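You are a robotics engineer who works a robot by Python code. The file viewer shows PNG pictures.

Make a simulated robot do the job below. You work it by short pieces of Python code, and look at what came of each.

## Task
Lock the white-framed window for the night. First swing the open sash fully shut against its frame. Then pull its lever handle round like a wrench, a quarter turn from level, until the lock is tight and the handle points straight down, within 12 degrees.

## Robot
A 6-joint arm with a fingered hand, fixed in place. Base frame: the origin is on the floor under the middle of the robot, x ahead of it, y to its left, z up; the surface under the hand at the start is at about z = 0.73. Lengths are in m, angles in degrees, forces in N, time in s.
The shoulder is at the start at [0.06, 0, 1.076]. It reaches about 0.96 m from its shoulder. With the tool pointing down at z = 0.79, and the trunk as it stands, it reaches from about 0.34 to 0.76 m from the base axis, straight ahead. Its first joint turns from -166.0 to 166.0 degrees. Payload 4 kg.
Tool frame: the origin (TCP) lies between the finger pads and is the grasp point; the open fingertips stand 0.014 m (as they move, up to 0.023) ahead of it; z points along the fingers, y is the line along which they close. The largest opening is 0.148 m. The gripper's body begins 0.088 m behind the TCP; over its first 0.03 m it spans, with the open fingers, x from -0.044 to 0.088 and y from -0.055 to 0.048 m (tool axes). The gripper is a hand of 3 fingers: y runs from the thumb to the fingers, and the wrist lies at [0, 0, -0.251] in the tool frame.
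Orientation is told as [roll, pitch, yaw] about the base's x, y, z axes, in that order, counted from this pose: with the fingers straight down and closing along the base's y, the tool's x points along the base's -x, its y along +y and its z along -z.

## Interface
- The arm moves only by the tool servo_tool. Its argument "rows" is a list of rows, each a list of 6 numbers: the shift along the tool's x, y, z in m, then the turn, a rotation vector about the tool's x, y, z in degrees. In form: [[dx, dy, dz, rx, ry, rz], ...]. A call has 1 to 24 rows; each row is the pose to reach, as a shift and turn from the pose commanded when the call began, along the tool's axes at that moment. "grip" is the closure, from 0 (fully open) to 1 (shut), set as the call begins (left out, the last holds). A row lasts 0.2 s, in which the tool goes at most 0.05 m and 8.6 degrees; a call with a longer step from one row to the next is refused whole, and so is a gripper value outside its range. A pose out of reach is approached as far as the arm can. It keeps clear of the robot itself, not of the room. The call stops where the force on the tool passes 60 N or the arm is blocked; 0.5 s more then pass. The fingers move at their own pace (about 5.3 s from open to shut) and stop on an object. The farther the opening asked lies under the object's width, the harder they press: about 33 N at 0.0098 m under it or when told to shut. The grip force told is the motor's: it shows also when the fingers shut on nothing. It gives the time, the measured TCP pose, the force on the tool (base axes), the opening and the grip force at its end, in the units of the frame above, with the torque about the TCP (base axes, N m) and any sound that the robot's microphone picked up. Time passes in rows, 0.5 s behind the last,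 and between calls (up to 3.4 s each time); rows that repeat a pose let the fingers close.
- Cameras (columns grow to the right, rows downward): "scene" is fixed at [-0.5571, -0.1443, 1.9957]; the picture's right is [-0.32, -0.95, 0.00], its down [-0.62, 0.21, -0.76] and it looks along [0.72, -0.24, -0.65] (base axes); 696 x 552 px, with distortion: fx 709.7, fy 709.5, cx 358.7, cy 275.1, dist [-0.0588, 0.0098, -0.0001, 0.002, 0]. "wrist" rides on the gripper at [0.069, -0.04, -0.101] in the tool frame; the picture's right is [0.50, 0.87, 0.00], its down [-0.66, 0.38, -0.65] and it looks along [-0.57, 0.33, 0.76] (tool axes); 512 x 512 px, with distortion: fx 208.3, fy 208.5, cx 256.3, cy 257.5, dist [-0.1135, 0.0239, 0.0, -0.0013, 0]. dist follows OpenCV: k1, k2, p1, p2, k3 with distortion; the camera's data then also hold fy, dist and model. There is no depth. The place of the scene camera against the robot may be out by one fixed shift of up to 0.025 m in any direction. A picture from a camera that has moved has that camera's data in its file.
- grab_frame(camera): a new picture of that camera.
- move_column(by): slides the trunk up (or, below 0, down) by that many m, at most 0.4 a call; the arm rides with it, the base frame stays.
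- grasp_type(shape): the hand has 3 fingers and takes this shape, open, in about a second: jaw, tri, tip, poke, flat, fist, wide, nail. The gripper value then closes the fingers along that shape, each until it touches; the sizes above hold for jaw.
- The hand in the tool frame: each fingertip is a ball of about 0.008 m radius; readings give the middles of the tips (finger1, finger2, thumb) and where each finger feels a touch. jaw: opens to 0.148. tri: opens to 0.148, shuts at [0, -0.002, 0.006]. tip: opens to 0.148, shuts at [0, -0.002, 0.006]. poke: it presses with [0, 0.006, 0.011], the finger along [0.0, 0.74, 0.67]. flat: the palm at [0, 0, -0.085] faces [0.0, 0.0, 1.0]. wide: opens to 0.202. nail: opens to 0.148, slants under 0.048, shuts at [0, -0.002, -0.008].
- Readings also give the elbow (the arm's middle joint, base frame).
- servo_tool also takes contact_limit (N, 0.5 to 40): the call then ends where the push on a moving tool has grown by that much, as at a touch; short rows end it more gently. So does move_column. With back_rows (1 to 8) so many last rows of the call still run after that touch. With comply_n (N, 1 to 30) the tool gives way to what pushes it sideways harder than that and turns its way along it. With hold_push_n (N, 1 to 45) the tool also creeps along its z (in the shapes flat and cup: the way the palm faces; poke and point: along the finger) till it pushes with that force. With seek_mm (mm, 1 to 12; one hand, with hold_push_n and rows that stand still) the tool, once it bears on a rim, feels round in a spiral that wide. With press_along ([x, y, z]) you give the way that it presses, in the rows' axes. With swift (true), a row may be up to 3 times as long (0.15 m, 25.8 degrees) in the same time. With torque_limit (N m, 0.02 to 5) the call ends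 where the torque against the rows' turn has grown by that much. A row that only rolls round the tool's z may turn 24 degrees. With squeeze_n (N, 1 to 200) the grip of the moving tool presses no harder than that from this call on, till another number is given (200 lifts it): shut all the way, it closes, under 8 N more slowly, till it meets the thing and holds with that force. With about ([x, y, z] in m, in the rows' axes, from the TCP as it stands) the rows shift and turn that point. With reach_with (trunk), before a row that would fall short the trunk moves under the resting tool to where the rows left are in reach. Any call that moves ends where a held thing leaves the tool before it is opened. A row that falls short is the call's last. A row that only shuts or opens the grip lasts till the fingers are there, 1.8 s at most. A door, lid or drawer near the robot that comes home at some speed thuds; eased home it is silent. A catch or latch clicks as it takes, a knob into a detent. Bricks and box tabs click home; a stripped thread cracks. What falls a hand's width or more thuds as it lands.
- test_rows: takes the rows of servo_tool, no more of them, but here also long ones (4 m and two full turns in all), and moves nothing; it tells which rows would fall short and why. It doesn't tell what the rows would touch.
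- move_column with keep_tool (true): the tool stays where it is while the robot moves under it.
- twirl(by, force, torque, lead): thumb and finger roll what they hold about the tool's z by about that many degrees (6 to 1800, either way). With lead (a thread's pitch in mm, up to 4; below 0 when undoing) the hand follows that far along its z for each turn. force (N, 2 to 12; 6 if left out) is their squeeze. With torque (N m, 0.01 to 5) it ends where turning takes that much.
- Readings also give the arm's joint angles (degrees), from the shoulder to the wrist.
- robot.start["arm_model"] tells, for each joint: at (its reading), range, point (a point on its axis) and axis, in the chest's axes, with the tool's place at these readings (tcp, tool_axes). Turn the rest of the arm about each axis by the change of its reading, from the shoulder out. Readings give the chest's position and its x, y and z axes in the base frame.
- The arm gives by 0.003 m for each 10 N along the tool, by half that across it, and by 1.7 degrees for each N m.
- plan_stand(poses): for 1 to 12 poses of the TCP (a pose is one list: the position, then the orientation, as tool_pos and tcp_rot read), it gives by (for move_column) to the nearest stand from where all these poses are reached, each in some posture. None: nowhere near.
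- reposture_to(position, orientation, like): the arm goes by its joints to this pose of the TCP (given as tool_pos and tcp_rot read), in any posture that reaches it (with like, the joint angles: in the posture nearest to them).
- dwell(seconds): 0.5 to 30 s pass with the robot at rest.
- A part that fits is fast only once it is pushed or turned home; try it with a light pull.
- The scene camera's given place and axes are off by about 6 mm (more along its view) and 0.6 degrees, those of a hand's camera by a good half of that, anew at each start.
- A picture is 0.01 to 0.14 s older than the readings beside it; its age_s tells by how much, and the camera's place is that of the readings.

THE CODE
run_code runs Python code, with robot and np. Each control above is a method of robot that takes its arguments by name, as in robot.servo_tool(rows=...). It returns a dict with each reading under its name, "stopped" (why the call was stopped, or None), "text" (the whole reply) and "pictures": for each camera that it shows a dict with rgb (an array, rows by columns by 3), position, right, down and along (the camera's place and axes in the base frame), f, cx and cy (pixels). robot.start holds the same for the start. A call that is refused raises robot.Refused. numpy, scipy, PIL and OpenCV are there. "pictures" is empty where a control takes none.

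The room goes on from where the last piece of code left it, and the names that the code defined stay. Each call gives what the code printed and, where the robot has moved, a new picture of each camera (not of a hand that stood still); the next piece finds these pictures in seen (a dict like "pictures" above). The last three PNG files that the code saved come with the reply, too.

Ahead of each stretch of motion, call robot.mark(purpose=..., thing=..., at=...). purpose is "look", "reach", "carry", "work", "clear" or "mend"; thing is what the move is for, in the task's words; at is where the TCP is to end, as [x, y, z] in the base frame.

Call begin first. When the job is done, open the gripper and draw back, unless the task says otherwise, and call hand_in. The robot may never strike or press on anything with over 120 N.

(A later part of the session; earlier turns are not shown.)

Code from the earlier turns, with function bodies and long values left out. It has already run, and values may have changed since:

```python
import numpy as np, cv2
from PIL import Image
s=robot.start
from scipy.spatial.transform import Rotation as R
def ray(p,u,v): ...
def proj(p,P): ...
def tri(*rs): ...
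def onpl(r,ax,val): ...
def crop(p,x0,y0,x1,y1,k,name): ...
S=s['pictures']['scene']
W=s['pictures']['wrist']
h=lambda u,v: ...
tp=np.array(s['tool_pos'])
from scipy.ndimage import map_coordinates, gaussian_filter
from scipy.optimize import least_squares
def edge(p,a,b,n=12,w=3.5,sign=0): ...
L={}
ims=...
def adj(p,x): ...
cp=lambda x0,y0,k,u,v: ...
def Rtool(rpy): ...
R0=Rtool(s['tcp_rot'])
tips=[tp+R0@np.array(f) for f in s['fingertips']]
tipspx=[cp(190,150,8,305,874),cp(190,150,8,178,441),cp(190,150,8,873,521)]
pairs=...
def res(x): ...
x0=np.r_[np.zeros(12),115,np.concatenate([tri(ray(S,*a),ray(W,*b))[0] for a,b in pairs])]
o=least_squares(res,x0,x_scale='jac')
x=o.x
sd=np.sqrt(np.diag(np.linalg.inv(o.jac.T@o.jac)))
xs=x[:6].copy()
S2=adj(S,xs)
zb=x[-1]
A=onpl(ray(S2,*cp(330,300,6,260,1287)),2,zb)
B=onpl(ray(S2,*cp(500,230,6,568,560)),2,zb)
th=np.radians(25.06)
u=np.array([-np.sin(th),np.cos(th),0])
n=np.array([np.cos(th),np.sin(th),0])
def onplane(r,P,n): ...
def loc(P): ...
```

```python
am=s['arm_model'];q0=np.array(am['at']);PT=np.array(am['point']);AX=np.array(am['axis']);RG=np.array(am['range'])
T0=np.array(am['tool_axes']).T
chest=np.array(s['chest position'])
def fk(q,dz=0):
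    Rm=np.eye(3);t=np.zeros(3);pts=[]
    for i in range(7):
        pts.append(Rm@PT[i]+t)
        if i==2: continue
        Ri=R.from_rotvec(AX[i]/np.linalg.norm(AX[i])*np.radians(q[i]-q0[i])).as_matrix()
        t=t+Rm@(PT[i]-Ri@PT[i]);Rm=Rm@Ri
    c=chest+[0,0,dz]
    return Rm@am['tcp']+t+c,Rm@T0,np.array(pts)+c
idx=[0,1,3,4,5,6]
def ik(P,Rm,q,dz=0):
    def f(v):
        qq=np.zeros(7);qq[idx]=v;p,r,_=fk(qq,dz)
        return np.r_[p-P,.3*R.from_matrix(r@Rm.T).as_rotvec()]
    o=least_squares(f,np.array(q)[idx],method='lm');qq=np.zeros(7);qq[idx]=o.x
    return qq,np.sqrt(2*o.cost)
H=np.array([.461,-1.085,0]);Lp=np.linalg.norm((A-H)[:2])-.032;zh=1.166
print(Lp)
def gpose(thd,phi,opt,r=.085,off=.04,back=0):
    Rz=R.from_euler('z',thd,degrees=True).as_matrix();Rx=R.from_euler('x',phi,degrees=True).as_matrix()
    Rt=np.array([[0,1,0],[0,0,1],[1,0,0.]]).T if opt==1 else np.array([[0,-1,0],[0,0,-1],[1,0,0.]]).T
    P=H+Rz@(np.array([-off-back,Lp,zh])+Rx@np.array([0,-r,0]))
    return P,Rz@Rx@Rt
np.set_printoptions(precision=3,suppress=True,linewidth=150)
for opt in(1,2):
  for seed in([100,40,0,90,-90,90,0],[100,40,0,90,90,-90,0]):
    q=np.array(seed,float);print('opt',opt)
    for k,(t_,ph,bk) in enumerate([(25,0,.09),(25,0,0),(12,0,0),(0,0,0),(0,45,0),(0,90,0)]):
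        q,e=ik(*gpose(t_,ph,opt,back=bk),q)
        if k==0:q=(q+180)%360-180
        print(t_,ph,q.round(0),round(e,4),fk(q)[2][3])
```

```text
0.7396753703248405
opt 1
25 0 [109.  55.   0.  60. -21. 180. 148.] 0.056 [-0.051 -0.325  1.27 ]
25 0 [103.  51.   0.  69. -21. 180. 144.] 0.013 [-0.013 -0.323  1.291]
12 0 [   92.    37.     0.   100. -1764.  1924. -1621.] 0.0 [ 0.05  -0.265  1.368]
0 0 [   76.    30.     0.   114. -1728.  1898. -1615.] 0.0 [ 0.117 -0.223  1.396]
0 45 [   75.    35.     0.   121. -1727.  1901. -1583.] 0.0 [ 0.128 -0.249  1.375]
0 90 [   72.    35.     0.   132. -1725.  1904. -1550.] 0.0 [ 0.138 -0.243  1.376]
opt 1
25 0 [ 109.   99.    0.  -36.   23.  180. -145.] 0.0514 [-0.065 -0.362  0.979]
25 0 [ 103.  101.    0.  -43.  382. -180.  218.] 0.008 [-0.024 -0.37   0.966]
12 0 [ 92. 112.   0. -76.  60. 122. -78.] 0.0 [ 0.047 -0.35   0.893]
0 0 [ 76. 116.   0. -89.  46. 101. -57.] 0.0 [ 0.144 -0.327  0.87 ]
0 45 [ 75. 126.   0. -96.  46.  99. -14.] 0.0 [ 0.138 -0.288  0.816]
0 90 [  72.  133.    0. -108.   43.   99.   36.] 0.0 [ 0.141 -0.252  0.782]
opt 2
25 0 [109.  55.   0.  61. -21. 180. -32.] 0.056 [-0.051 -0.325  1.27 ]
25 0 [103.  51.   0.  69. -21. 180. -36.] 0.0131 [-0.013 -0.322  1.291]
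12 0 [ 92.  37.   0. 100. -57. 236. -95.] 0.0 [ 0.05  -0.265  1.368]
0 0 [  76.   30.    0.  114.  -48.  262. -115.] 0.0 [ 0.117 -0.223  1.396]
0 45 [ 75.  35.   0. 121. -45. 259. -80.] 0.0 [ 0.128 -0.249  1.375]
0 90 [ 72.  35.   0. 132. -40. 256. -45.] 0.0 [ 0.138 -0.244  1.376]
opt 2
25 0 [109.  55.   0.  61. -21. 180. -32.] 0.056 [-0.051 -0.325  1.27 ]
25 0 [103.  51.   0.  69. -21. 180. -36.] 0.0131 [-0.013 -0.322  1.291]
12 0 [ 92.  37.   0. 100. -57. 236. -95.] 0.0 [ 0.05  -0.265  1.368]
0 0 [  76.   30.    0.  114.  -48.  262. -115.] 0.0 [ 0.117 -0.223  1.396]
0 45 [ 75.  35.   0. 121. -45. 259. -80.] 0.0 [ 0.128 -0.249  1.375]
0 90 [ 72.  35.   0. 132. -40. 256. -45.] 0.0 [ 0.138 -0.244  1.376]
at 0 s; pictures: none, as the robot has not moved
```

```python
RT2=np.array([[0,-1,0],[0,0,-1],[1,0,0.]]).T
rz=lambda a:R.from_euler('z',a,degrees=True).as_matrix()
rx=lambda a:R.from_euler('x',a,degrees=True).as_matrix()
def gpose(thd,phi,r=.085,off=.04,back=0,yaw=-10,roll=60):
    P=H+rz(thd)@(np.array([-off-back,Lp,zh])+rx(phi)@np.array([0,-r,0]))
    return P,rz(thd)@rx(phi)@rz(yaw)@RT2@rz(roll)
for roll in(0,60):
    q=np.array([100,45,0,80,20,130,roll],float);print('roll',roll)
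    for t_,ph,bk,yw,r_ in [(25,0,.07,-22,.075),(25,0,0,-12,.085),(12,0,0,-12,.085),(0,0,0,-12,.085),(0,45,0,-12,.085),(0,90,0,-12,.085),(0,90,.1,-12,.085)]:
        P,Rm=gpose(t_,ph,back=bk,yaw=yw,roll=roll,r=r_)
        q,e=ik(P,Rm,q)
        if bk==.07:qpre=q.copy()
        print(t_,ph,P,q.round(0),round(e,4),fk(q)[2][3])
def boxd(p,lo,hi):return np.linalg.norm(np.maximum(np.maximum(np.array(lo)-p,p-np.array(hi)),0),axis=-1)
def spheres(q,rad=.082):
    P,Rm,pts=fk(q);C=[];r=[]
    for a,b,ra,rb in[(pts[1],pts[3],.07,.085),(pts[3],pts[4],.085,.06),(pts[4],pts[5],.055,.06),(pts[5],P-Rm[:,2]*.11,.055,.06)]:
        for k in np.linspace(0,1,5):C.append(a+(b-a)*k);r.append(ra+(rb-ra)*k)
    C.append(P+Rm@[.069,-.04,-.101]);r.append(.025)
    for az in(30,150,270):
        for zz,rr in((.012,rad),(-.04,(rad+.05)/2+.005)):
            C.append(P+Rm@[rr*np.cos(np.radians(az)),rr*np.sin(np.radians(az)),zz]);r.append(.012)
    return np.array(C),np.array(r)
def clear(q,rad=.082):
    C,r=spheres(q,rad);l=np.stack([(C-A)@u,(C-A)@n,C[:,2]],1)
    return (boxd(l,[-.77,0,.77],[0,.075,2.4])-r).min(),(boxd(l,[-.155,-.05,1.15],[-.02,0,1.18])-r).min(),(.47-C[:,0]-r).min()
print(clear(q0),clear(qpre,.05))
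```

```text
roll 0
25 0 [ 0.08  -0.529  1.166] [113.  47.   0.  79.  17. 144.  -6.] 0.0 [-0.062 -0.288  1.316]
25 0 [ 0.148 -0.509  1.166] [106.  46.   0.  79.  12. 148. -10.] 0.0 [-0.022 -0.3    1.318]
12 0 [ 0.286 -0.453  1.166] [ 93.  31.   0. 112.  51. 112.   0.] 0.0 [ 0.047 -0.235  1.392]
0 0 [ 0.421 -0.43   1.166] [ 73.  25.   0. 124.  89.  90.   1.] 0.0 [ 0.12  -0.194  1.414]
0 45 [ 0.421 -0.405  1.106] [ 73.  27.   0. 126.  86.  84.  45.] 0.0 [ 0.125 -0.205  1.406]
0 90 [ 0.421 -0.345  1.081] [ 71.  27.   0. 131.  78.  85.  87.] 0.0 [ 0.128 -0.201  1.408]
0 90 [ 0.321 -0.345  1.081] [ 87.  25.   0. 135.  60.  93.  83.] 0.0 [ 0.07  -0.203  1.413]
roll 60
25 0 [ 0.08  -0.529  1.166] [113.  47.   0.  79.  17. 144.  54.] 0.0 [-0.062 -0.288  1.316]
25 0 [ 0.148 -0.509  1.166] [106.  46.   0.  79.  12. 148.  50.] 0.0 [-0.022 -0.3    1.318]
12 0 [ 0.286 -0.453  1.166] [ 93.  31.   0. 112.  51. 112.  60.] 0.0 [ 0.047 -0.235  1.392]
0 0 [ 0.421 -0.43   1.166] [ 73.  25.   0. 124.  89.  90.  61.] 0.0 [ 0.12  -0.194  1.414]
0 45 [ 0.421 -0.405  1.106] [ 73.  27.   0. 126.  86.  84. 105.] 0.0 [ 0.125 -0.205  1.406]
0 90 [ 0.421 -0.345  1.081] [ 71.  27.   0. 131.  78.  85. 147.] 0.0 [ 0.128 -0.201  1.408]
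0 90 [ 0.321 -0.345  1.081] [ 87.  25.   0. 135.  60.  93. 143.] 0.0 [ 0.07  -0.204  1.413]
(np.float64(0.06851011822237948), np.float64(0.25287653324890863), np.float64(0.049687416889676)) (np.float64(0.07252388972076745), np.float64(0.02423410953786141), np.float64(0.3393886042109938))
at 0 s; pictures: none, as the robot has not moved
```

```python
from math import comb
Ppre,Rpre=gpose(25,0,back=.075,yaw=-22,r=.075)
qpre,e=ik(Ppre,Rpre,qpre)
def bez(C,t):
    m=len(C)-1;return sum(comb(m,i)*(1-t)**(m-i)*t**i*C[i] for i in range(m+1))
def ctrl(v):
    C=np.linspace(q0,qpre,5);C[1:4][:,idx]+=v.reshape(3,6);return C
ts=np.linspace(0,1,25)
radf=lambda t:max(.055,.082-.06*t)
def cost(v):
    C=ctrl(v);Q=np.array([bez(C,t) for t in ts]);F=[fk(q) for q in Q];r=[]
    for i in range(24):
        r+=list((F[i+1][0]-F[i][0])/.05)+list(R.from_matrix(F[i+1][1]@F[i][1].T).as_rotvec(degrees=True)/12)+list((Q[i+1]-Q[i])/15)
    for t,q in zip(ts,Q):
        c=clear(q,radf(t));r+=[max(0,.062-c[0])*300,max(0,min(.05,.028+(1-t)*.15)-c[1])*300,max(0,.049-c[2])*300,max(0,q[5]-150)*.3,max(0,q[3]-135)*.3]
    return np.array(r)
o=least_squares(cost,np.r_[0,-20,10,0,0,0,0,-30,20,0,0,0,10,-20,20,0,0,0.],max_nfev=25)
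C=ctrl(o.x)
tt=np.linspace(0,1,200);F=[fk(bez(C,t)) for t in tt]
ds=[np.hypot(np.linalg.norm(F[i+1][0]-F[i][0])/.05,np.degrees(R.from_matrix(F[i+1][1]@F[i][1].T).magnitude())/8.6) for i in range(199)]
sa=np.r_[0,np.cumsum(ds)];print(sa[-1])
def prof(N,a=3,b=3):
    v=np.minimum(1,np.minimum(np.arange(1,N+1)/(a+1),np.arange(N,0,-1)/(b+1)));return np.cumsum(v)/v.sum()
tk=np.interp(prof(24)*sa[-1],sa,tt)
poses=[]
for t in tk:
    q=bez(C,t);P,Rm,_=fk(q);poses.append((P,Rm));print(P,Rm[:,2].round(2),q.round(0),np.array(clear(q,radf(t))))
def mkrows(cur,poses):
    P0,Rc=cur
    return [list(map(float,np.r_[Rc.T@(P-P0),R.from_matrix(Rc.T@Rm).as_rotvec(degrees=True)])) for P,Rm in poses]
cur=(tp,R0)
rows=mkrows(cur,poses)
print(robot.test_rows(rows=rows)['text'])
```

```text
17.582756227221154
[ 0.331 -0.24   1.362] [ 0.02  0.01 -1.  ] [ 42.   7.   0.  61. -57. 146. 170.] [0.066 0.253 0.057]
[ 0.317 -0.232  1.37 ] [ 0.04  0.02 -1.  ] [ 44.   4.   0.  63. -56. 146. 168.] [0.063 0.252 0.072]
[ 0.294 -0.222  1.378] [ 0.09  0.04 -1.  ] [ 47.   1.   0.  65. -54. 147. 164.] [0.062 0.248 0.097]
[ 0.259 -0.213  1.383] [ 0.14  0.07 -0.99] [ 55.  -4.   0.  70. -50. 147. 158.] [0.064 0.238 0.136]
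[ 0.222 -0.21   1.38 ] [ 0.19  0.1  -0.98] [ 64.  -7.   0.  75. -47. 148. 149.] [0.062 0.223 0.176]
[ 0.187 -0.215  1.369] [ 0.24  0.12 -0.96] [ 75.  -9.   0.  79. -43. 147. 140.] [0.064 0.204 0.214]
[ 0.156 -0.225  1.355] [ 0.3   0.14 -0.94] [ 85. -10.   0.  83. -40. 147. 131.] [0.07  0.185 0.249]
[ 0.128 -0.239  1.341] [ 0.36  0.15 -0.92] [ 95.  -8.   0.  86. -37. 146. 123.] [0.072 0.167 0.281]
[ 0.103 -0.255  1.326] [ 0.43  0.16 -0.89] [103.  -6.   0.  88. -33. 145. 116.] [0.07  0.15  0.308]
[ 0.081 -0.273  1.312] [ 0.5   0.16 -0.85] [109.  -3.   0.  89. -30. 144. 110.] [0.063 0.135 0.331]
[ 0.064 -0.293  1.299] [ 0.57  0.15 -0.8 ] [113.   1.   0.  89. -27. 144. 105.] [0.062 0.118 0.339]
[ 0.05  -0.315  1.286] [ 0.64  0.14 -0.75] [116.   6.   0.  89. -23. 143. 100.] [0.064 0.101 0.339]
[ 0.041 -0.337  1.274] [ 0.7   0.14 -0.7 ] [118.  10.   0.  88. -20. 143.  95.] [0.069 0.087 0.339]
[ 0.035 -0.359  1.262] [ 0.76  0.13 -0.63] [119.  14.   0.  87. -16. 143.  91.] [0.076 0.075 0.339]
[ 0.033 -0.381  1.25 ] [ 0.81  0.12 -0.57] [119.  19.   0.  86. -12. 143.  87.] [0.069 0.069 0.339]
[ 0.034 -0.403  1.239] [ 0.86  0.12 -0.5 ] [119.  23.   0.  85.  -9. 143.  83.] [0.065 0.067 0.339]
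[ 0.037 -0.425  1.227] [ 0.9   0.11 -0.43] [119.  27.   0.  84.  -5. 143.  79.] [0.063 0.066 0.339]
[ 0.042 -0.446  1.216] [ 0.93  0.11 -0.35] [118.  31.   0.  82.  -1. 143.  75.] [0.065 0.056 0.339]
[ 0.048 -0.466  1.205] [ 0.96  0.1  -0.28] [117.  35.   0.  81.   3. 144.  70.] [0.069 0.051 0.339]
[ 0.055 -0.486  1.194] [ 0.98  0.09 -0.2 ] [116.  38.   0.  80.   6. 144.  66.] [0.072 0.045 0.339]
[ 0.063 -0.504  1.183] [ 0.99  0.08 -0.12] [115.  42.   0.  79.  10. 144.  61.] [0.074 0.037 0.339]
[ 0.07  -0.518  1.175] [ 1.    0.07 -0.06] [114.  45.   0.  78.  13. 145.  58.] [0.075 0.032 0.339]
[ 0.074 -0.527  1.169] [ 1.    0.06 -0.02] [114.  47.   0.  78.  15. 145.  56.] [0.076 0.029 0.339]
[ 0.076 -0.531  1.166] [1.   0.05 0.  ] [113.  47.   0.  77.  16. 145.  54.] [0.076 0.028 0.339]
every row is in reach
fingertips at the last pose, as now bent (base frame): [[0.081, -0.532, 1.085], [0.077, -0.461, 1.208], [0.084, -0.603, 1.209]]
at 0 s; pictures: scene, wrist
```

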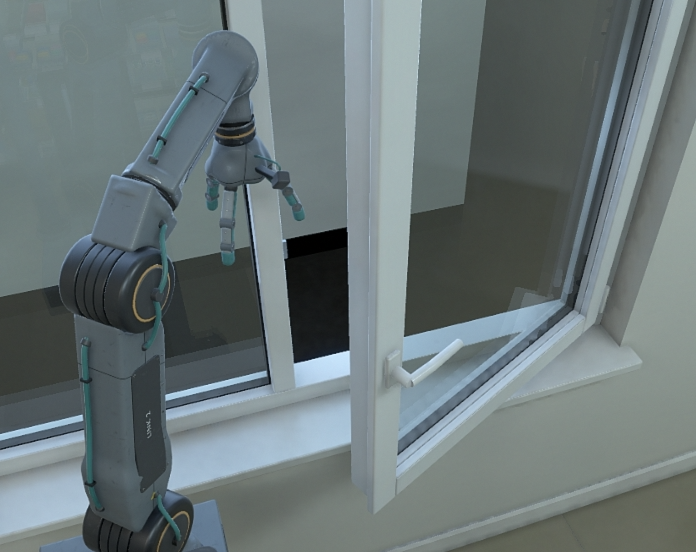

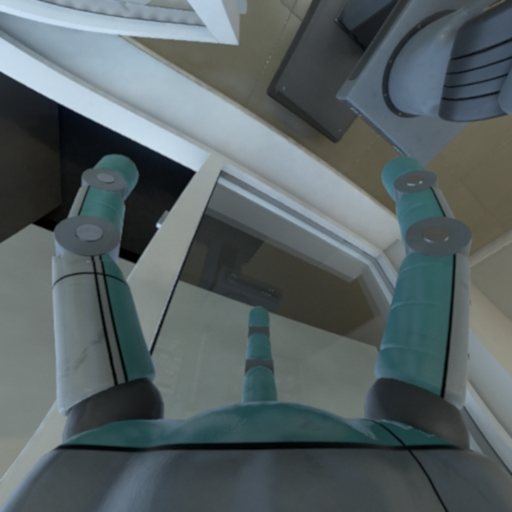

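```python
robot.mark(purpose="reach",thing="lever handle of the open sash",at=[float(v) for v in Ppre])
r=robot.servo_tool(rows=rows,grip=0.5);print(r['text'])
cur=poses[-1]
```

```text
clock: 6.3
tool_pos: [0.0742, -0.5332, 1.1683]
tcp_rot: [-89.9, -60.0, 92.9]
contact_force: [0.7, -0.2, 0.0]
wrist_torque: [-0.02, 0.02, -0.02]
gripper_width: 0.0744
grasp_force: 0.1
shape: jaw
fingertips: [[0.0389, 0.0219, 0.0062], [-0.0383, 0.0216, 0.0057], [-0.0003, -0.0451, 0.0051]]
joint angles: [113.3, 47.6, 0.0, 76.4, 16.0, 145.6, 54.7]
elbow: [-0.0649, -0.2862, 1.3103]
joints allow a turn about the tool's z of: [110.0, -220.0]
trunk travel left (down, up): [-0.507, 0.083]
chest position: [-0.0004, -0.0026, 1.0756]
chest axes: [[1.0, 0.0, 0.001], [0.0, 1.0, 0.0008], [-0.001, -0.0008, 1.0]]
at 6 s; pictures: scene, wrist
```

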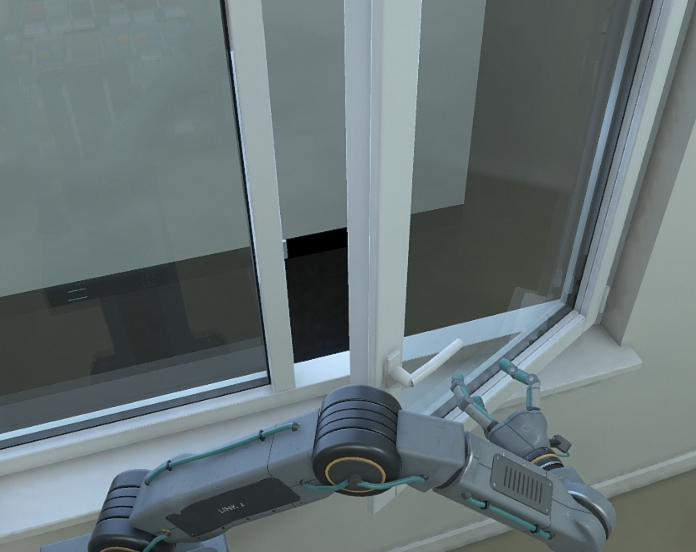

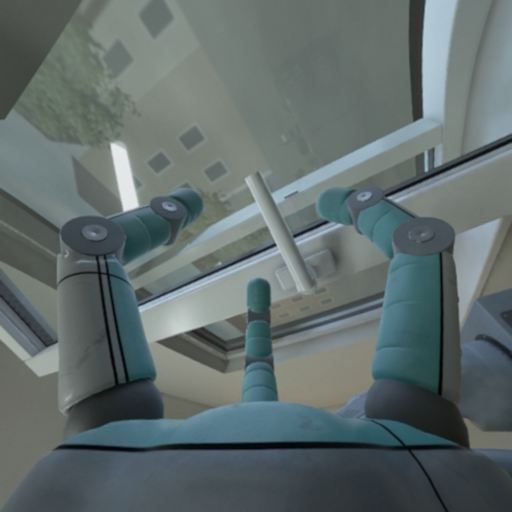

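```python
r1=r;S1=seen['scene'];W1=seen['wrist']
print({k:v for k,v in W1.items() if k!='rgb'})
crop(W1,225,160,355,310,8,'a.png');crop(S1,375,325,585,475,6,'b.png');crop(W1,0,280,130,400,8,'c.png')
```

```text
{'position': array([-0.024, -0.606,  1.128]), 'right': array([-0.029,  0.499, -0.866]), 'down': array([-0.689,  0.617,  0.379]), 'along': array([0.724, 0.608, 0.326]), 'f': 208.3, 'cx': 256.3, 'cy': 257.5, 'fy': 208.5, 'dist': array([-0.114,  0.024,  0.   , -0.001,  0.   ]), 'model': 'radial', 'age_s': 0.03}
at 6 s; pictures: a.png, b.png, c.png
```

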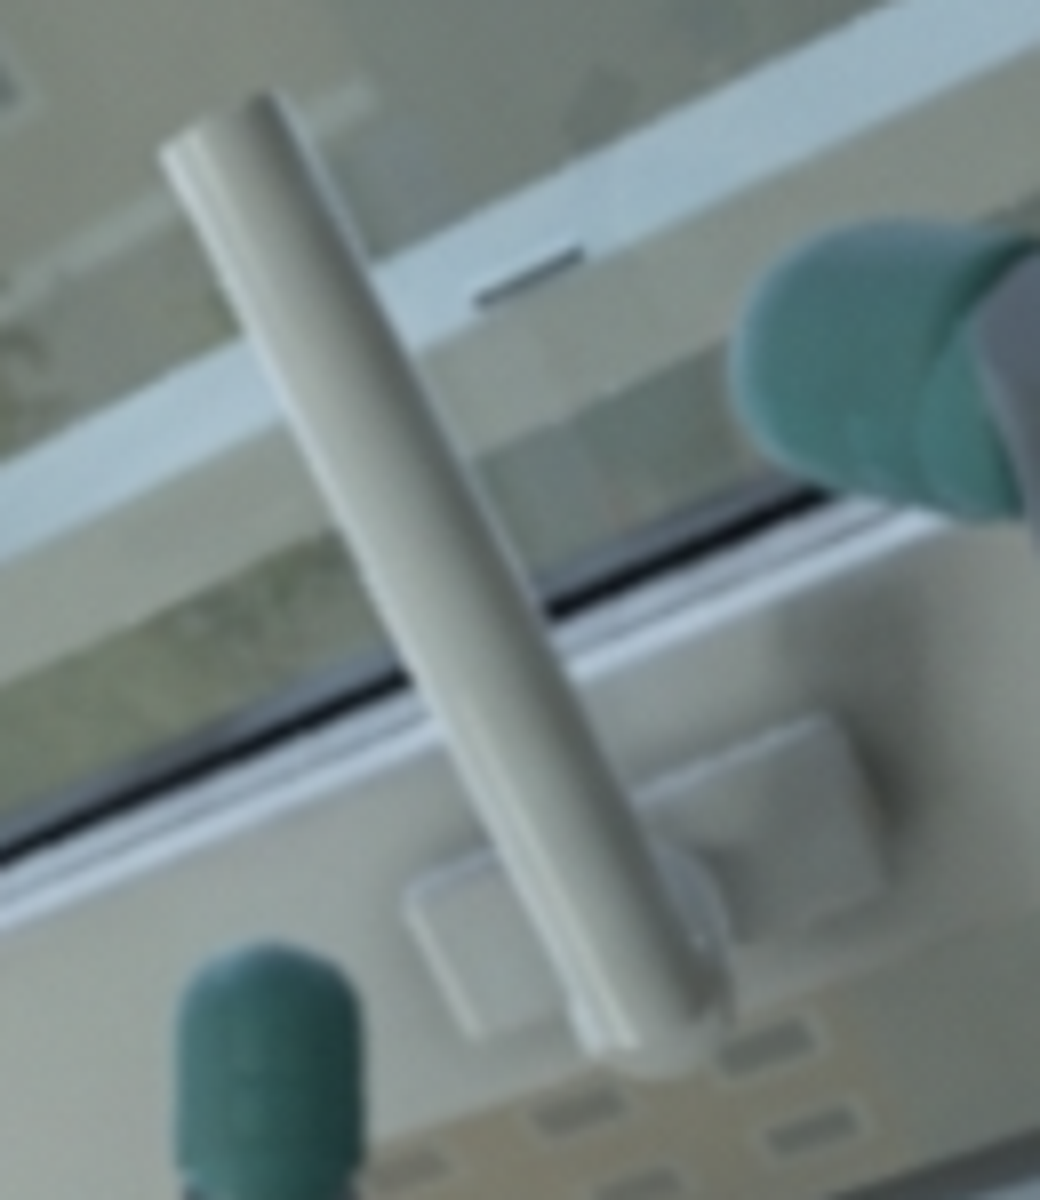

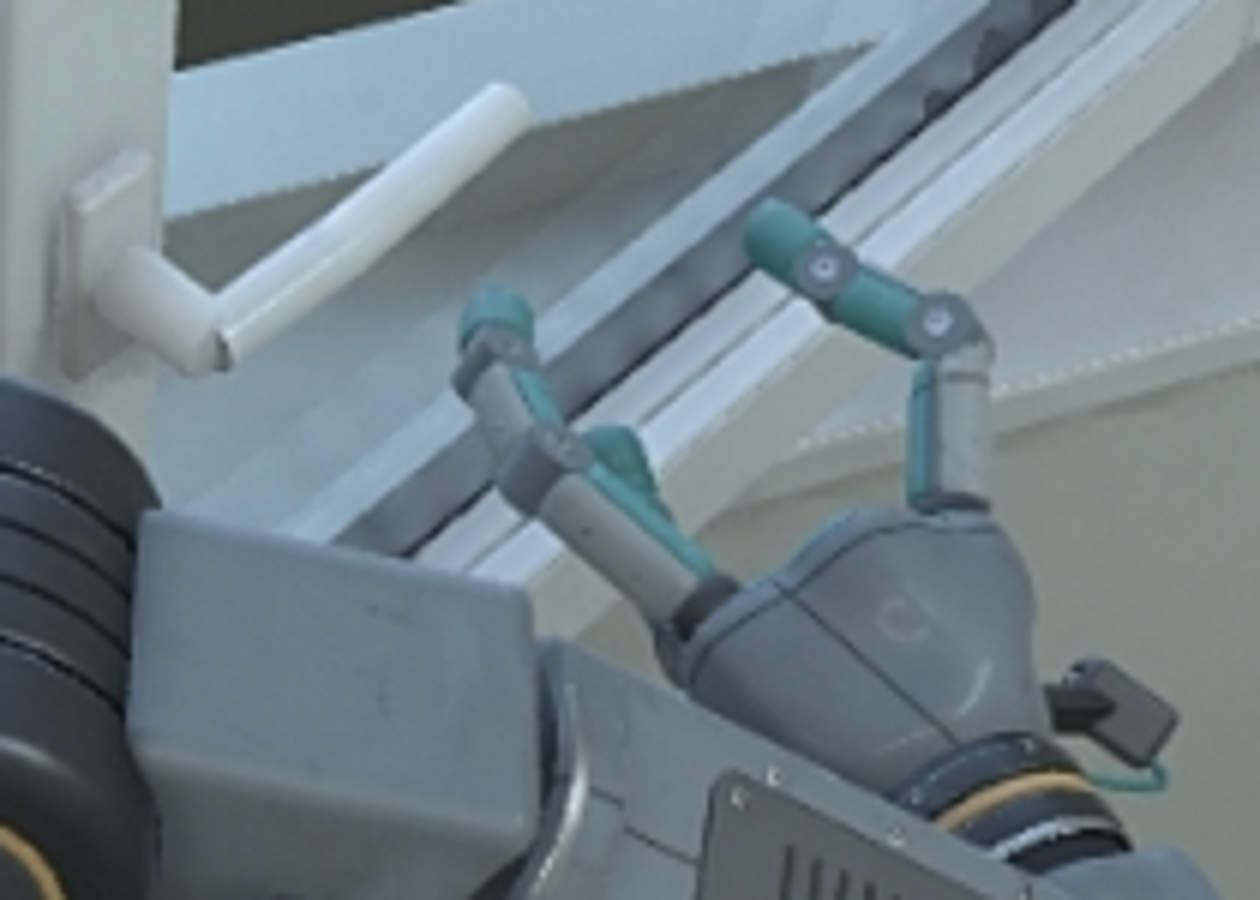

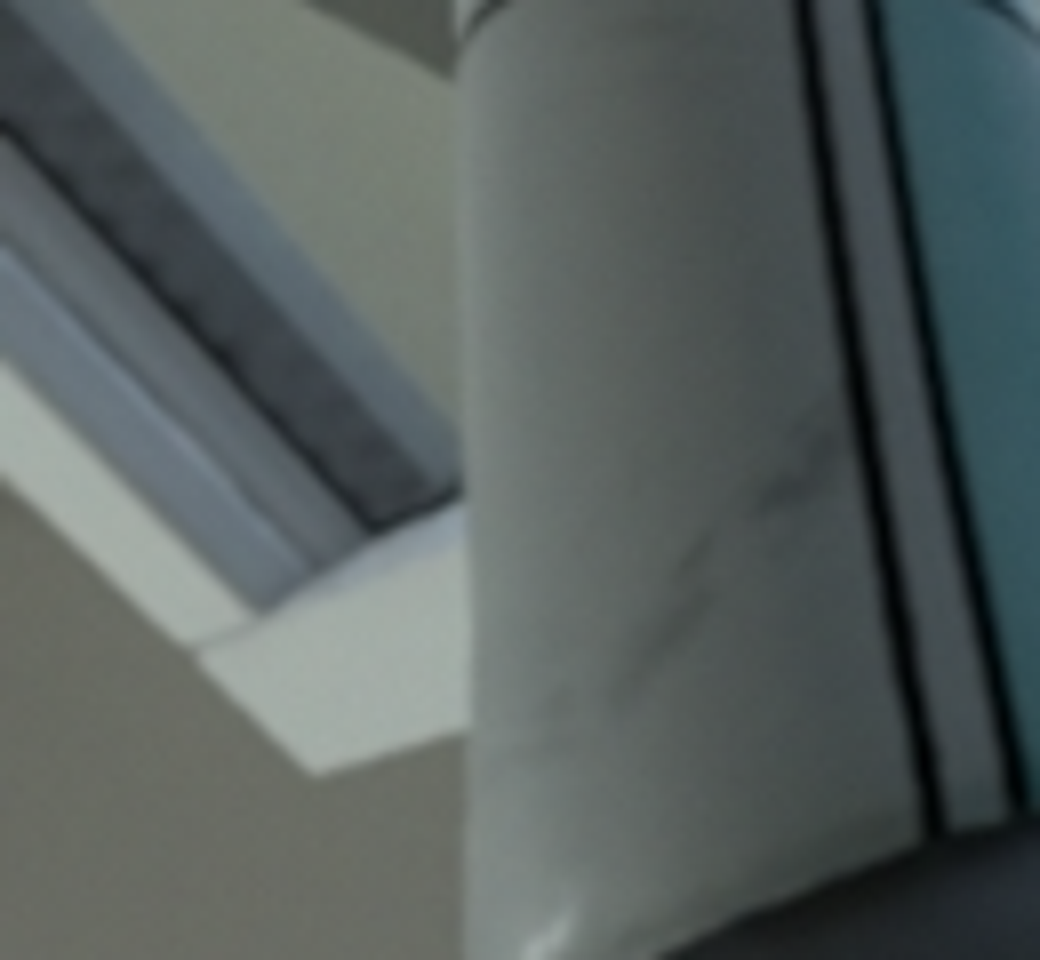

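```python
np.set_printoptions(precision=4,suppress=True,linewidth=150)
def adjw(p,x,Rt): return adj(p,np.r_[Rt@x[:3],Rt@x[3:6]])
R1=Rtool(r1['tcp_rot']);tp1=np.array(r1['tool_pos'])
tips1=[tp1+R1@np.array(f) for f in r1['fingertips']]
tips1px=[cp(375,325,6,612,456),cp(375,325,6,497,320),cp(375,325,6,778,235)]
sc=lambda a,b:cp(375,325,12,a,b);wc=lambda a,b:cp(225,160,8,a,b)
pairs1=[(sc(303,318),wc(403,908)),(sc(158,418),wc(476,1042)),(sc(155,768),wc(885,890)),(sc(1022,207),wc(222,125)),(sc(455,680),wc(628,1050))]
L1={'w1_stileR':edge(W1,(170,301),(262,258),w=2),'w1_stileL':edge(W1,(165,342),(235,315),w=3)}
LS_edge=edge(S,(381,20),(374,480),w=2.5)
def res2(x):
    S2=adj(S,x[:6]);W2=adjw(W,x[6:12],R0);W3=adjw(W1,x[6:12],R1);r=[]
    r+=list(x[:3]/.015)+list(x[3:6]/.4)+list(x[6:9]/.003)+list(x[9:12]/.3)
    r+=list(((proj(S2,tips)-tipspx)/.8).ravel())+list(((proj(S2,tips1)-tips1px)/.8).ravel())
    r+=list((proj(W3,tips1[1])[0]-wc(270,1035))/.8)+list((proj(W3,tips1[0])[0]-wc(872,358))/1.2)
    for i,(a,b) in enumerate(pairs+pairs1):
        P=x[13+3*i:16+3*i]
        r+=list((proj(S2,P)[0]-a)/.7)+list((proj(W2 if i<6 else W3,P)[0]-b)/.7)
    for k,(p,pts,t) in L.items():
        q=S2 if p is S else W2
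        D=np.array([ray(q,*u)[1] for u in pts[1:]])
        d={'v':[0,0,1],'h':[0,1,0],'s':[np.cos(np.radians(x[12])),np.sin(np.radians(x[12])),0]}[t]
        n=np.cross(D.mean(0),d);n/=np.linalg.norm(n);r+=list(D@n*p['f']/.3)
    r.append((x[15]-x[18])/.001);r+=list((x[22:24]-x[25:27])/.001)
    Ac=x[-4:-1];r+=list((proj(S2,Ac)[0]-cp(330,300,6,260,1287))/.7)+list((proj(W3,[Ac[0],Ac[1],x[-1]])[0]-cp(0,280,8,316,778))/.7);r.append((Ac[2]-x[30])/.001)
    return np.array(r)
x1=np.r_[x[:31],np.concatenate([tri(ray(S2,*a),ray(W1,*b))[0] for a,b in pairs1]),A,2.0];x1[6:12]=0
print(x1[31:46].reshape(-1,3))
o=least_squares(res2,x1,x_scale='jac');x2=o.x
sd=np.sqrt(np.diag(np.linalg.inv(o.jac.T@o.jac)))
print(o.cost,x2[:13],sd[:13]);print(np.c_[x2[13:-1].reshape(-1,3),sd[13:-1].reshape(-1,3)],x2[-1]);print(o.fun[12:28].round(1),o.fun[52:72].round(1))
S2=adj(S,x2[:6]);W3=adjw(W1,x2[6:12],R1);A=x2[-4:-1].copy()
for P in x2[31:46].reshape(-1,3):print(loc(P))
B=onpl(ray(S2,*cp(500,230,6,568,560)),2,A[2]);print(B,loc(B))
# lever axis as the cut of two mid planes
def midplane(c,e1,e2):
    ns=[]
    for e in(e1,e2):
        m=np.cross(ray(c,*e[0])[1],ray(c,*e[1])[1]);ns.append(m/np.linalg.norm(m))
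    m=ns[0]+ns[1];return m/np.linalg.norm(m),ns
mw,nw=midplane(W3,(wc(160,155),wc(440,730)),(wc(283,92),wc(575,685)))
for a in[(1022,207),(900,310),(790,405),(690,495),(560,590)]:
    P=onplane(ray(S2,*sc(*a)),W3['position'],mw);print(P,loc(P),abs((P-W3['position'])@nw[0]))
```

```text
[[ 0.1486 -0.4275  1.1993]
 [ 0.1381 -0.4039  1.1992]
 [ 0.137  -0.4051  1.1323]
 [ 0.1675 -0.54    1.1646]
 [ 0.1069 -0.4329  1.1701]]
23.416801104996004 [  0.0118   0.0109  -0.0006   0.0367  -0.2684   0.064   -0.0069  -0.0013   0.0062  -0.1109   0.1418  -0.1903 115.1025] [0.0023 0.0019 0.0025 0.0616 0.129  0.0918 0.0008 0.0008 0.0009 0.1205 0.1529 0.1594 0.1413]
[[ 0.4829 -0.3221  0.7851  0.0038  0.0016  0.0058]
 [ 0.4838 -0.2754  0.785   0.0039  0.0015  0.0058]
 [ 0.215  -0.367   0.7811  0.0018  0.0014  0.0042]
 [ 0.4833 -0.331   1.1931  0.0043  0.0013  0.0045]
 [ 0.4833 -0.3309  1.1525  0.0042  0.0013  0.0048]
 [ 0.1561 -0.3784  0.7681  0.0015  0.0013  0.0033]
 [ 0.1494 -0.4283  1.2019  0.0011  0.001   0.0009]
 [ 0.1393 -0.405   1.2017  0.001   0.001   0.001 ]
 [ 0.1382 -0.4059  1.1365  0.0011  0.0011  0.0009]
 [ 0.1661 -0.5389  1.1685  0.0013  0.0008  0.0007]
 [ 0.108  -0.4336  1.173   0.001   0.001   0.0008]
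 [ 0.1422 -0.3867  0.7681  0.0017  0.0014  0.0033]] 1.9522609510541584
[ 0.   0.6 -0.4  0.1 -0.7  0.3 -0.3 -0.9  1.5  0.8 -0.7  1.   0.3 -1.1 -1.6  0.8] [ 0.3 -0.6  0.5  0.2  0.3 -0.7  0.6  0.3  0.4 -1.5  0.9  0.5 -0.3  0.3 -0.2 -0.1 -0.3  0.8 -0.5 -0.3]
[-0.0408 -0.0111  1.2019]
[-0.0153 -0.0103  1.2017]
[-0.0157 -0.0118  1.1365]
[-0.148  -0.0428  1.1685]
[-0.028  -0.0508  1.173 ]
[ 0.464  -1.0799  0.7681] [-0.7643 -0.0021  0.7681]
[ 0.1665 -0.5394  1.1684] [-0.1486 -0.0427  1.1684] 0.007677403681576351
[ 0.1542 -0.5161  1.1684] [-0.1223 -0.0439  1.1684] 0.007920669728768785
[ 0.1431 -0.4954  1.1684] [-0.0988 -0.0452  1.1684] 0.008127978486697836
[ 0.1326 -0.4768  1.1683] [-0.0775 -0.0468  1.1683] 0.008300976311642817
[ 0.1225 -0.4544  1.1686] [-0.053  -0.0465  1.1686] 0.00858777780517531
at 6 s; pictures: none, as the robot has not moved
```

```python
TH0=25.06;zh=1.1684
H=A-u*.772;H[2]=0;Lp=.772-.028
RG_=.085;YAW=-10
def gpose(thd,phi,r=RG_,off=.0445,back=0,yaw=YAW,roll=60):
    Rm=rz(thd)@rx(phi)@rz(yaw)@RT2@rz(roll)
    P=H+rz(thd)@(np.array([-off-back,Lp,zh])+rx(phi)@np.array([0,-r,.005]))-Rm[:,2]*.006
    return P,Rm
def interp(a,b,ks):
    rv=R.from_matrix(b[1]@a[1].T).as_rotvec()
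    return [(a[0]+(b[0]-a[0])*k,R.from_rotvec(rv*k).as_matrix()@a[1]) for k in ks]
meas=lambda r:(np.array(r['tool_pos']),Rtool(r['tcp_rot']))
cur=meas(r1);G=gpose(TH0,0);print(H,G[0],ik(*G,np.array(r1['joint angles'])))
poses=interp(cur,G,prof(6,2,3));rows=mkrows(cur,poses)
t=robot.test_rows(rows=rows)['text'];print(t)
if t.startswith('every row'):
    robot.mark(purpose="reach",thing="lever handle of the open sash",at=[float(v) for v in G[0]])
    r=robot.servo_tool(rows=rows,grip=0.56);print(r['text']);cur=G
    W4=robot.grab_frame(camera='wrist')['pictures']['wrist'];S4=robot.grab_frame(camera='scene')['pictures']['scene']
    crop(W4,130,100,390,340,4,'a.png');crop(S4,370,300,550,440,6,'b.png')
```

```text
[ 0.4692 -1.0861  0.    ] [ 0.144  -0.5095  1.1734] (array([105.4693,  47.324 ,   0.    ,  76.0529,   6.7104, 154.1123,  47.2751]), np.float64(3.5134351316030435e-16))
every row is in reach
fingertips at the last pose, as now bent (base frame): [[0.15, -0.507, 1.128], [0.14, -0.47, 1.195], [0.159, -0.545, 1.195]]
clock: 7.9
tool_pos: [0.1428, -0.5084, 1.1744]
tcp_rot: [-89.9, -59.8, 104.8]
contact_force: [-0.5, 0.3, -0.4]
wrist_torque: [0.0, 0.01, 0.0]
gripper_width: 0.0649
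grasp_force: 0.2
shape: jaw
fingertips: [[0.0343, 0.0203, 0.0065], [-0.0341, 0.0202, 0.0063], [-0.0003, -0.0403, 0.0055]]
joint angles: [105.4, 47.1, 0.0, 76.3, 7.2, 153.4, 47.6]
elbow: [-0.0219, -0.3008, 1.3156]
joints allow a turn about the tool's z of: [120.0, -220.0]
trunk travel left (down, up): [-0.507, 0.083]
chest position: [-0.0002, -0.0026, 1.0756]
chest axes: [[1.0, 0.0, 0.0008], [0.0, 1.0, 0.0009], [-0.0008, -0.0009, 1.0]]
at 8 s; pictures: scene, wrist, a.png, b.png
```

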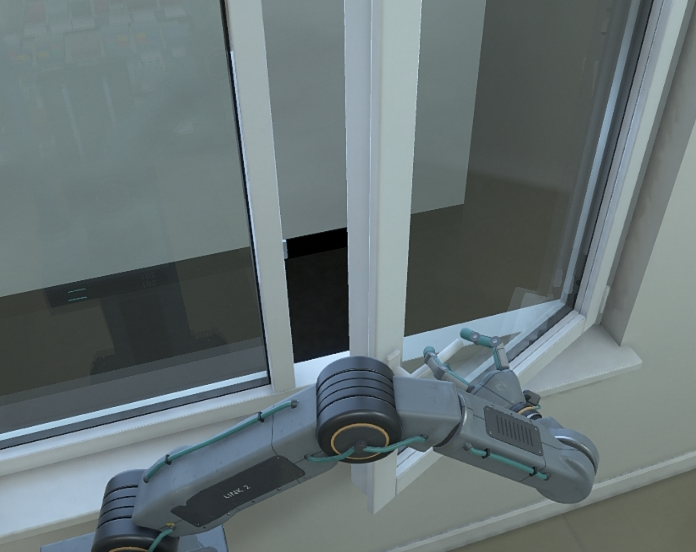

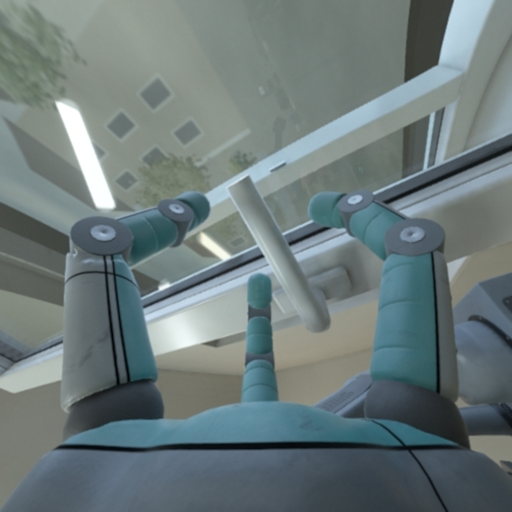

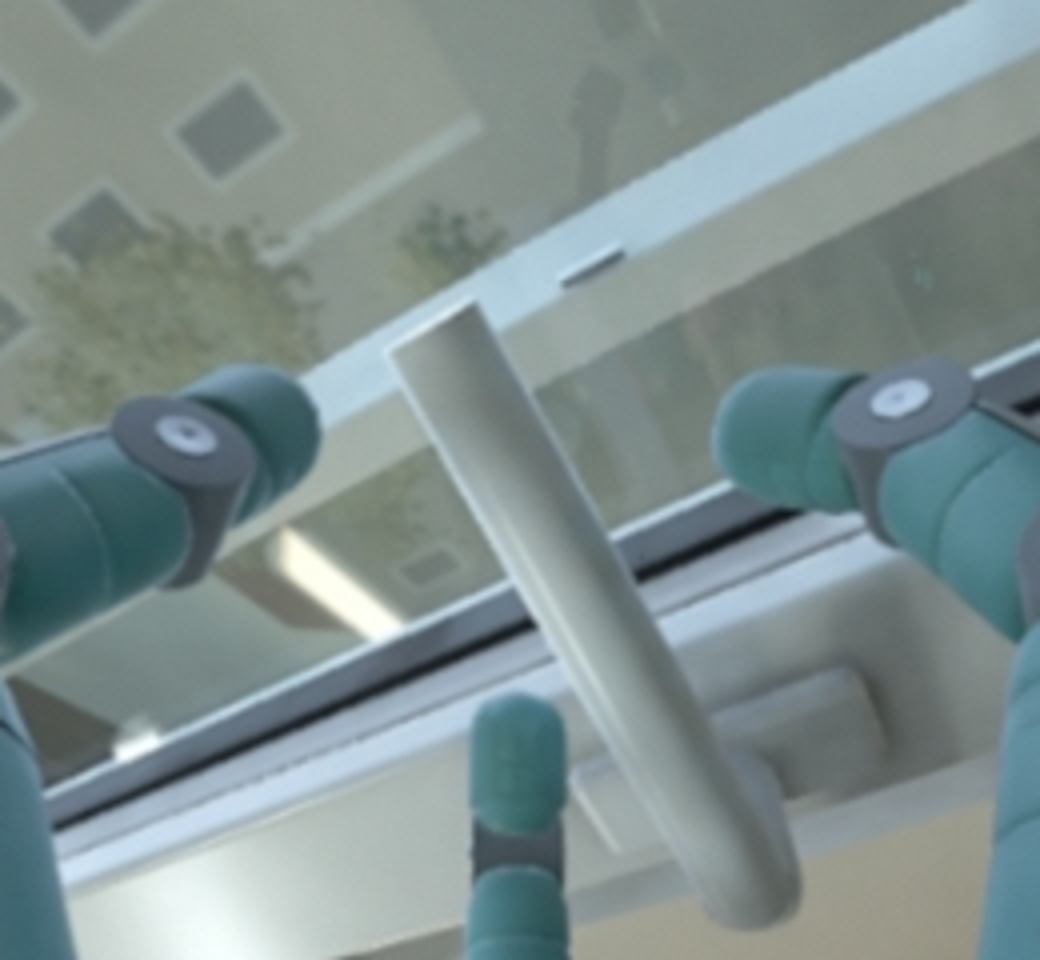

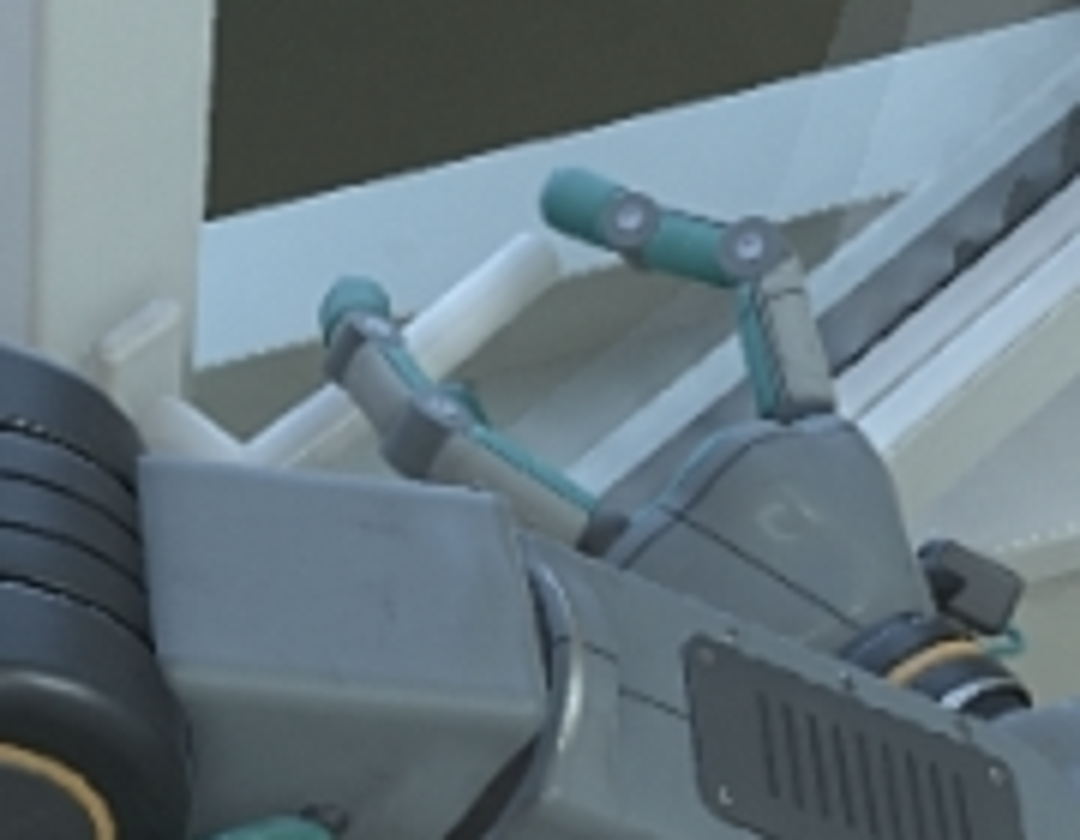

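```python
r2=r;P2,R2=meas(r2);W5=adjw(W4,x2[6:12],R2)
w5=lambda a,b:cp(130,100,4,a,b)
tips2=[P2+R2@np.array(f) for f in r2['fingertips']]
print((proj(W5,tips2)-[130,100]+.5)*4-.5,(proj(S2,tips2)-[370,300]+.5)*6-.5)
T,e=tri(ray(S2,*sc(1022,207)),ray(W3,*wc(222,125)),ray(W5,*w5(431,326)));print(T,e,loc(T))
m5,n5=midplane(W5,(w5(386,353),w5(555,660)),(w5(477,298),w5(672,648)))
for a in[(1022,207),(900,310),(790,405),(690,495)]:
    P=onplane(ray(S2,*sc(*a)),W5['position'],m5);print(loc(P),R2.T@(P-P2),abs((P-W5['position'])@n5[0]))
```

```text
[[782.0313 460.1859]
 [524.7132 750.46  ]
 [268.5641 460.3353]] [[444.6872 412.8522]
 [357.7757 313.1368]
 [568.5093 206.3878]]
[ 0.1665 -0.5393  1.1685] [0.0001, 0.0006, 0.0005] [-0.1485 -0.0426  1.1685]
[-0.1486 -0.0427  1.1684] [ 0.0233 -0.0282  0.0149] 0.0070089403815804495
[-0.1222 -0.044   1.1686] [ 0.0102 -0.0059  0.009 ] 0.007693199154142655
[-0.0986 -0.0454  1.1686] [-0.0014  0.0138  0.0034] 0.008288739021752006
[-0.0773 -0.047   1.1686] [-0.0118  0.0318 -0.0019] 0.008807296397449359
at 8 s; pictures: none, as the robot has not moved
```

```python
robot.mark(purpose="reach",thing="lever handle of the open sash",at=[float(v) for v in P2])
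r=robot.servo_tool(rows=[[0,0,0,0,0,0]],grip=1.0);print(r['text'])
```

```text
clock: 10.8
tool_pos: [0.145, -0.509, 1.1755]
tcp_rot: [-90.2, -59.4, 105.0]
contact_force: [2.0, -4.0, 4.1]
mean force: [0.49, -0.91, 1.29]
wrist_torque: [-0.14, -0.04, 0.01]
gripper_width: 0.0196
grasp_force: 32.9
shape: jaw
fingertips: [[0.0177, 0.0115, 0.0047], [-0.0061, -0.003, -0.001], [0.0001, -0.0111, 0.0031]]
touch: [[0.0135, 0.008, 0.0062], [-0.0016, -0.0026, 0.0051], [0.0011, -0.0079, 0.0031]]
joint angles: [105.3, 47.0, 0.0, 76.4, 7.6, 153.3, 47.5]
elbow: [-0.0232, -0.2997, 1.3152]
joints allow a turn about the tool's z of: [120.0, -220.0]
trunk travel left (down, up): [-0.507, 0.083]
chest position: [-0.0001, -0.0029, 1.0756]
chest axes: [[1.0, 0.0, 0.0007], [0.0, 1.0, 0.001], [-0.0007, -0.001, 1.0]]
at 11 s; pictures: scene, wrist
```

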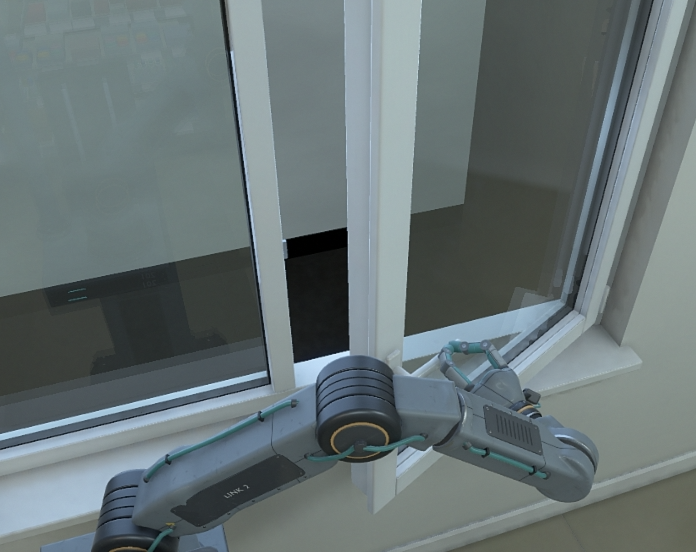

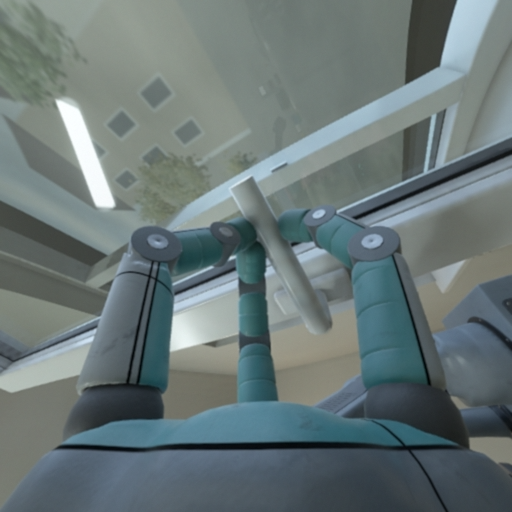

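```python
r3=r;P3,R3=meas(r3);W6=adjw(seen['wrist'],x2[6:12],R3)
crop(seen['wrist'],190,160,360,345,6,'a.png');crop(seen['scene'],390,310,530,420,8,'b.png')
def sash_angle(p,lines):
    c=adj(p,x2[:6]);out=[]
    for a,b,lu in lines:
        pts=edge(p,a,b,w=4)
        D=np.array([ray(c,*q)[1] for q in pts]);az=np.median(np.arctan2(D[:,1],D[:,0]))
        f=lambda t:(lambda P:np.arctan2(P[1]-c['position'][1],P[0]-c['position'][0])-az)(H+rz(t[0])@[0,lu,0])
        out.append(least_squares(f,[10.]).x[0])
    return out
for p in (S,seen['scene']):print(edge(p,(421,5),(404,330))[:,0].mean(),edge(p,(344,5),(349.5,345))[:,0].mean())
```

```text
412.57489760652055 345.99176586684933
412.58321956280065 346.03342708295645
at 11 s; pictures: a.png, b.png
```

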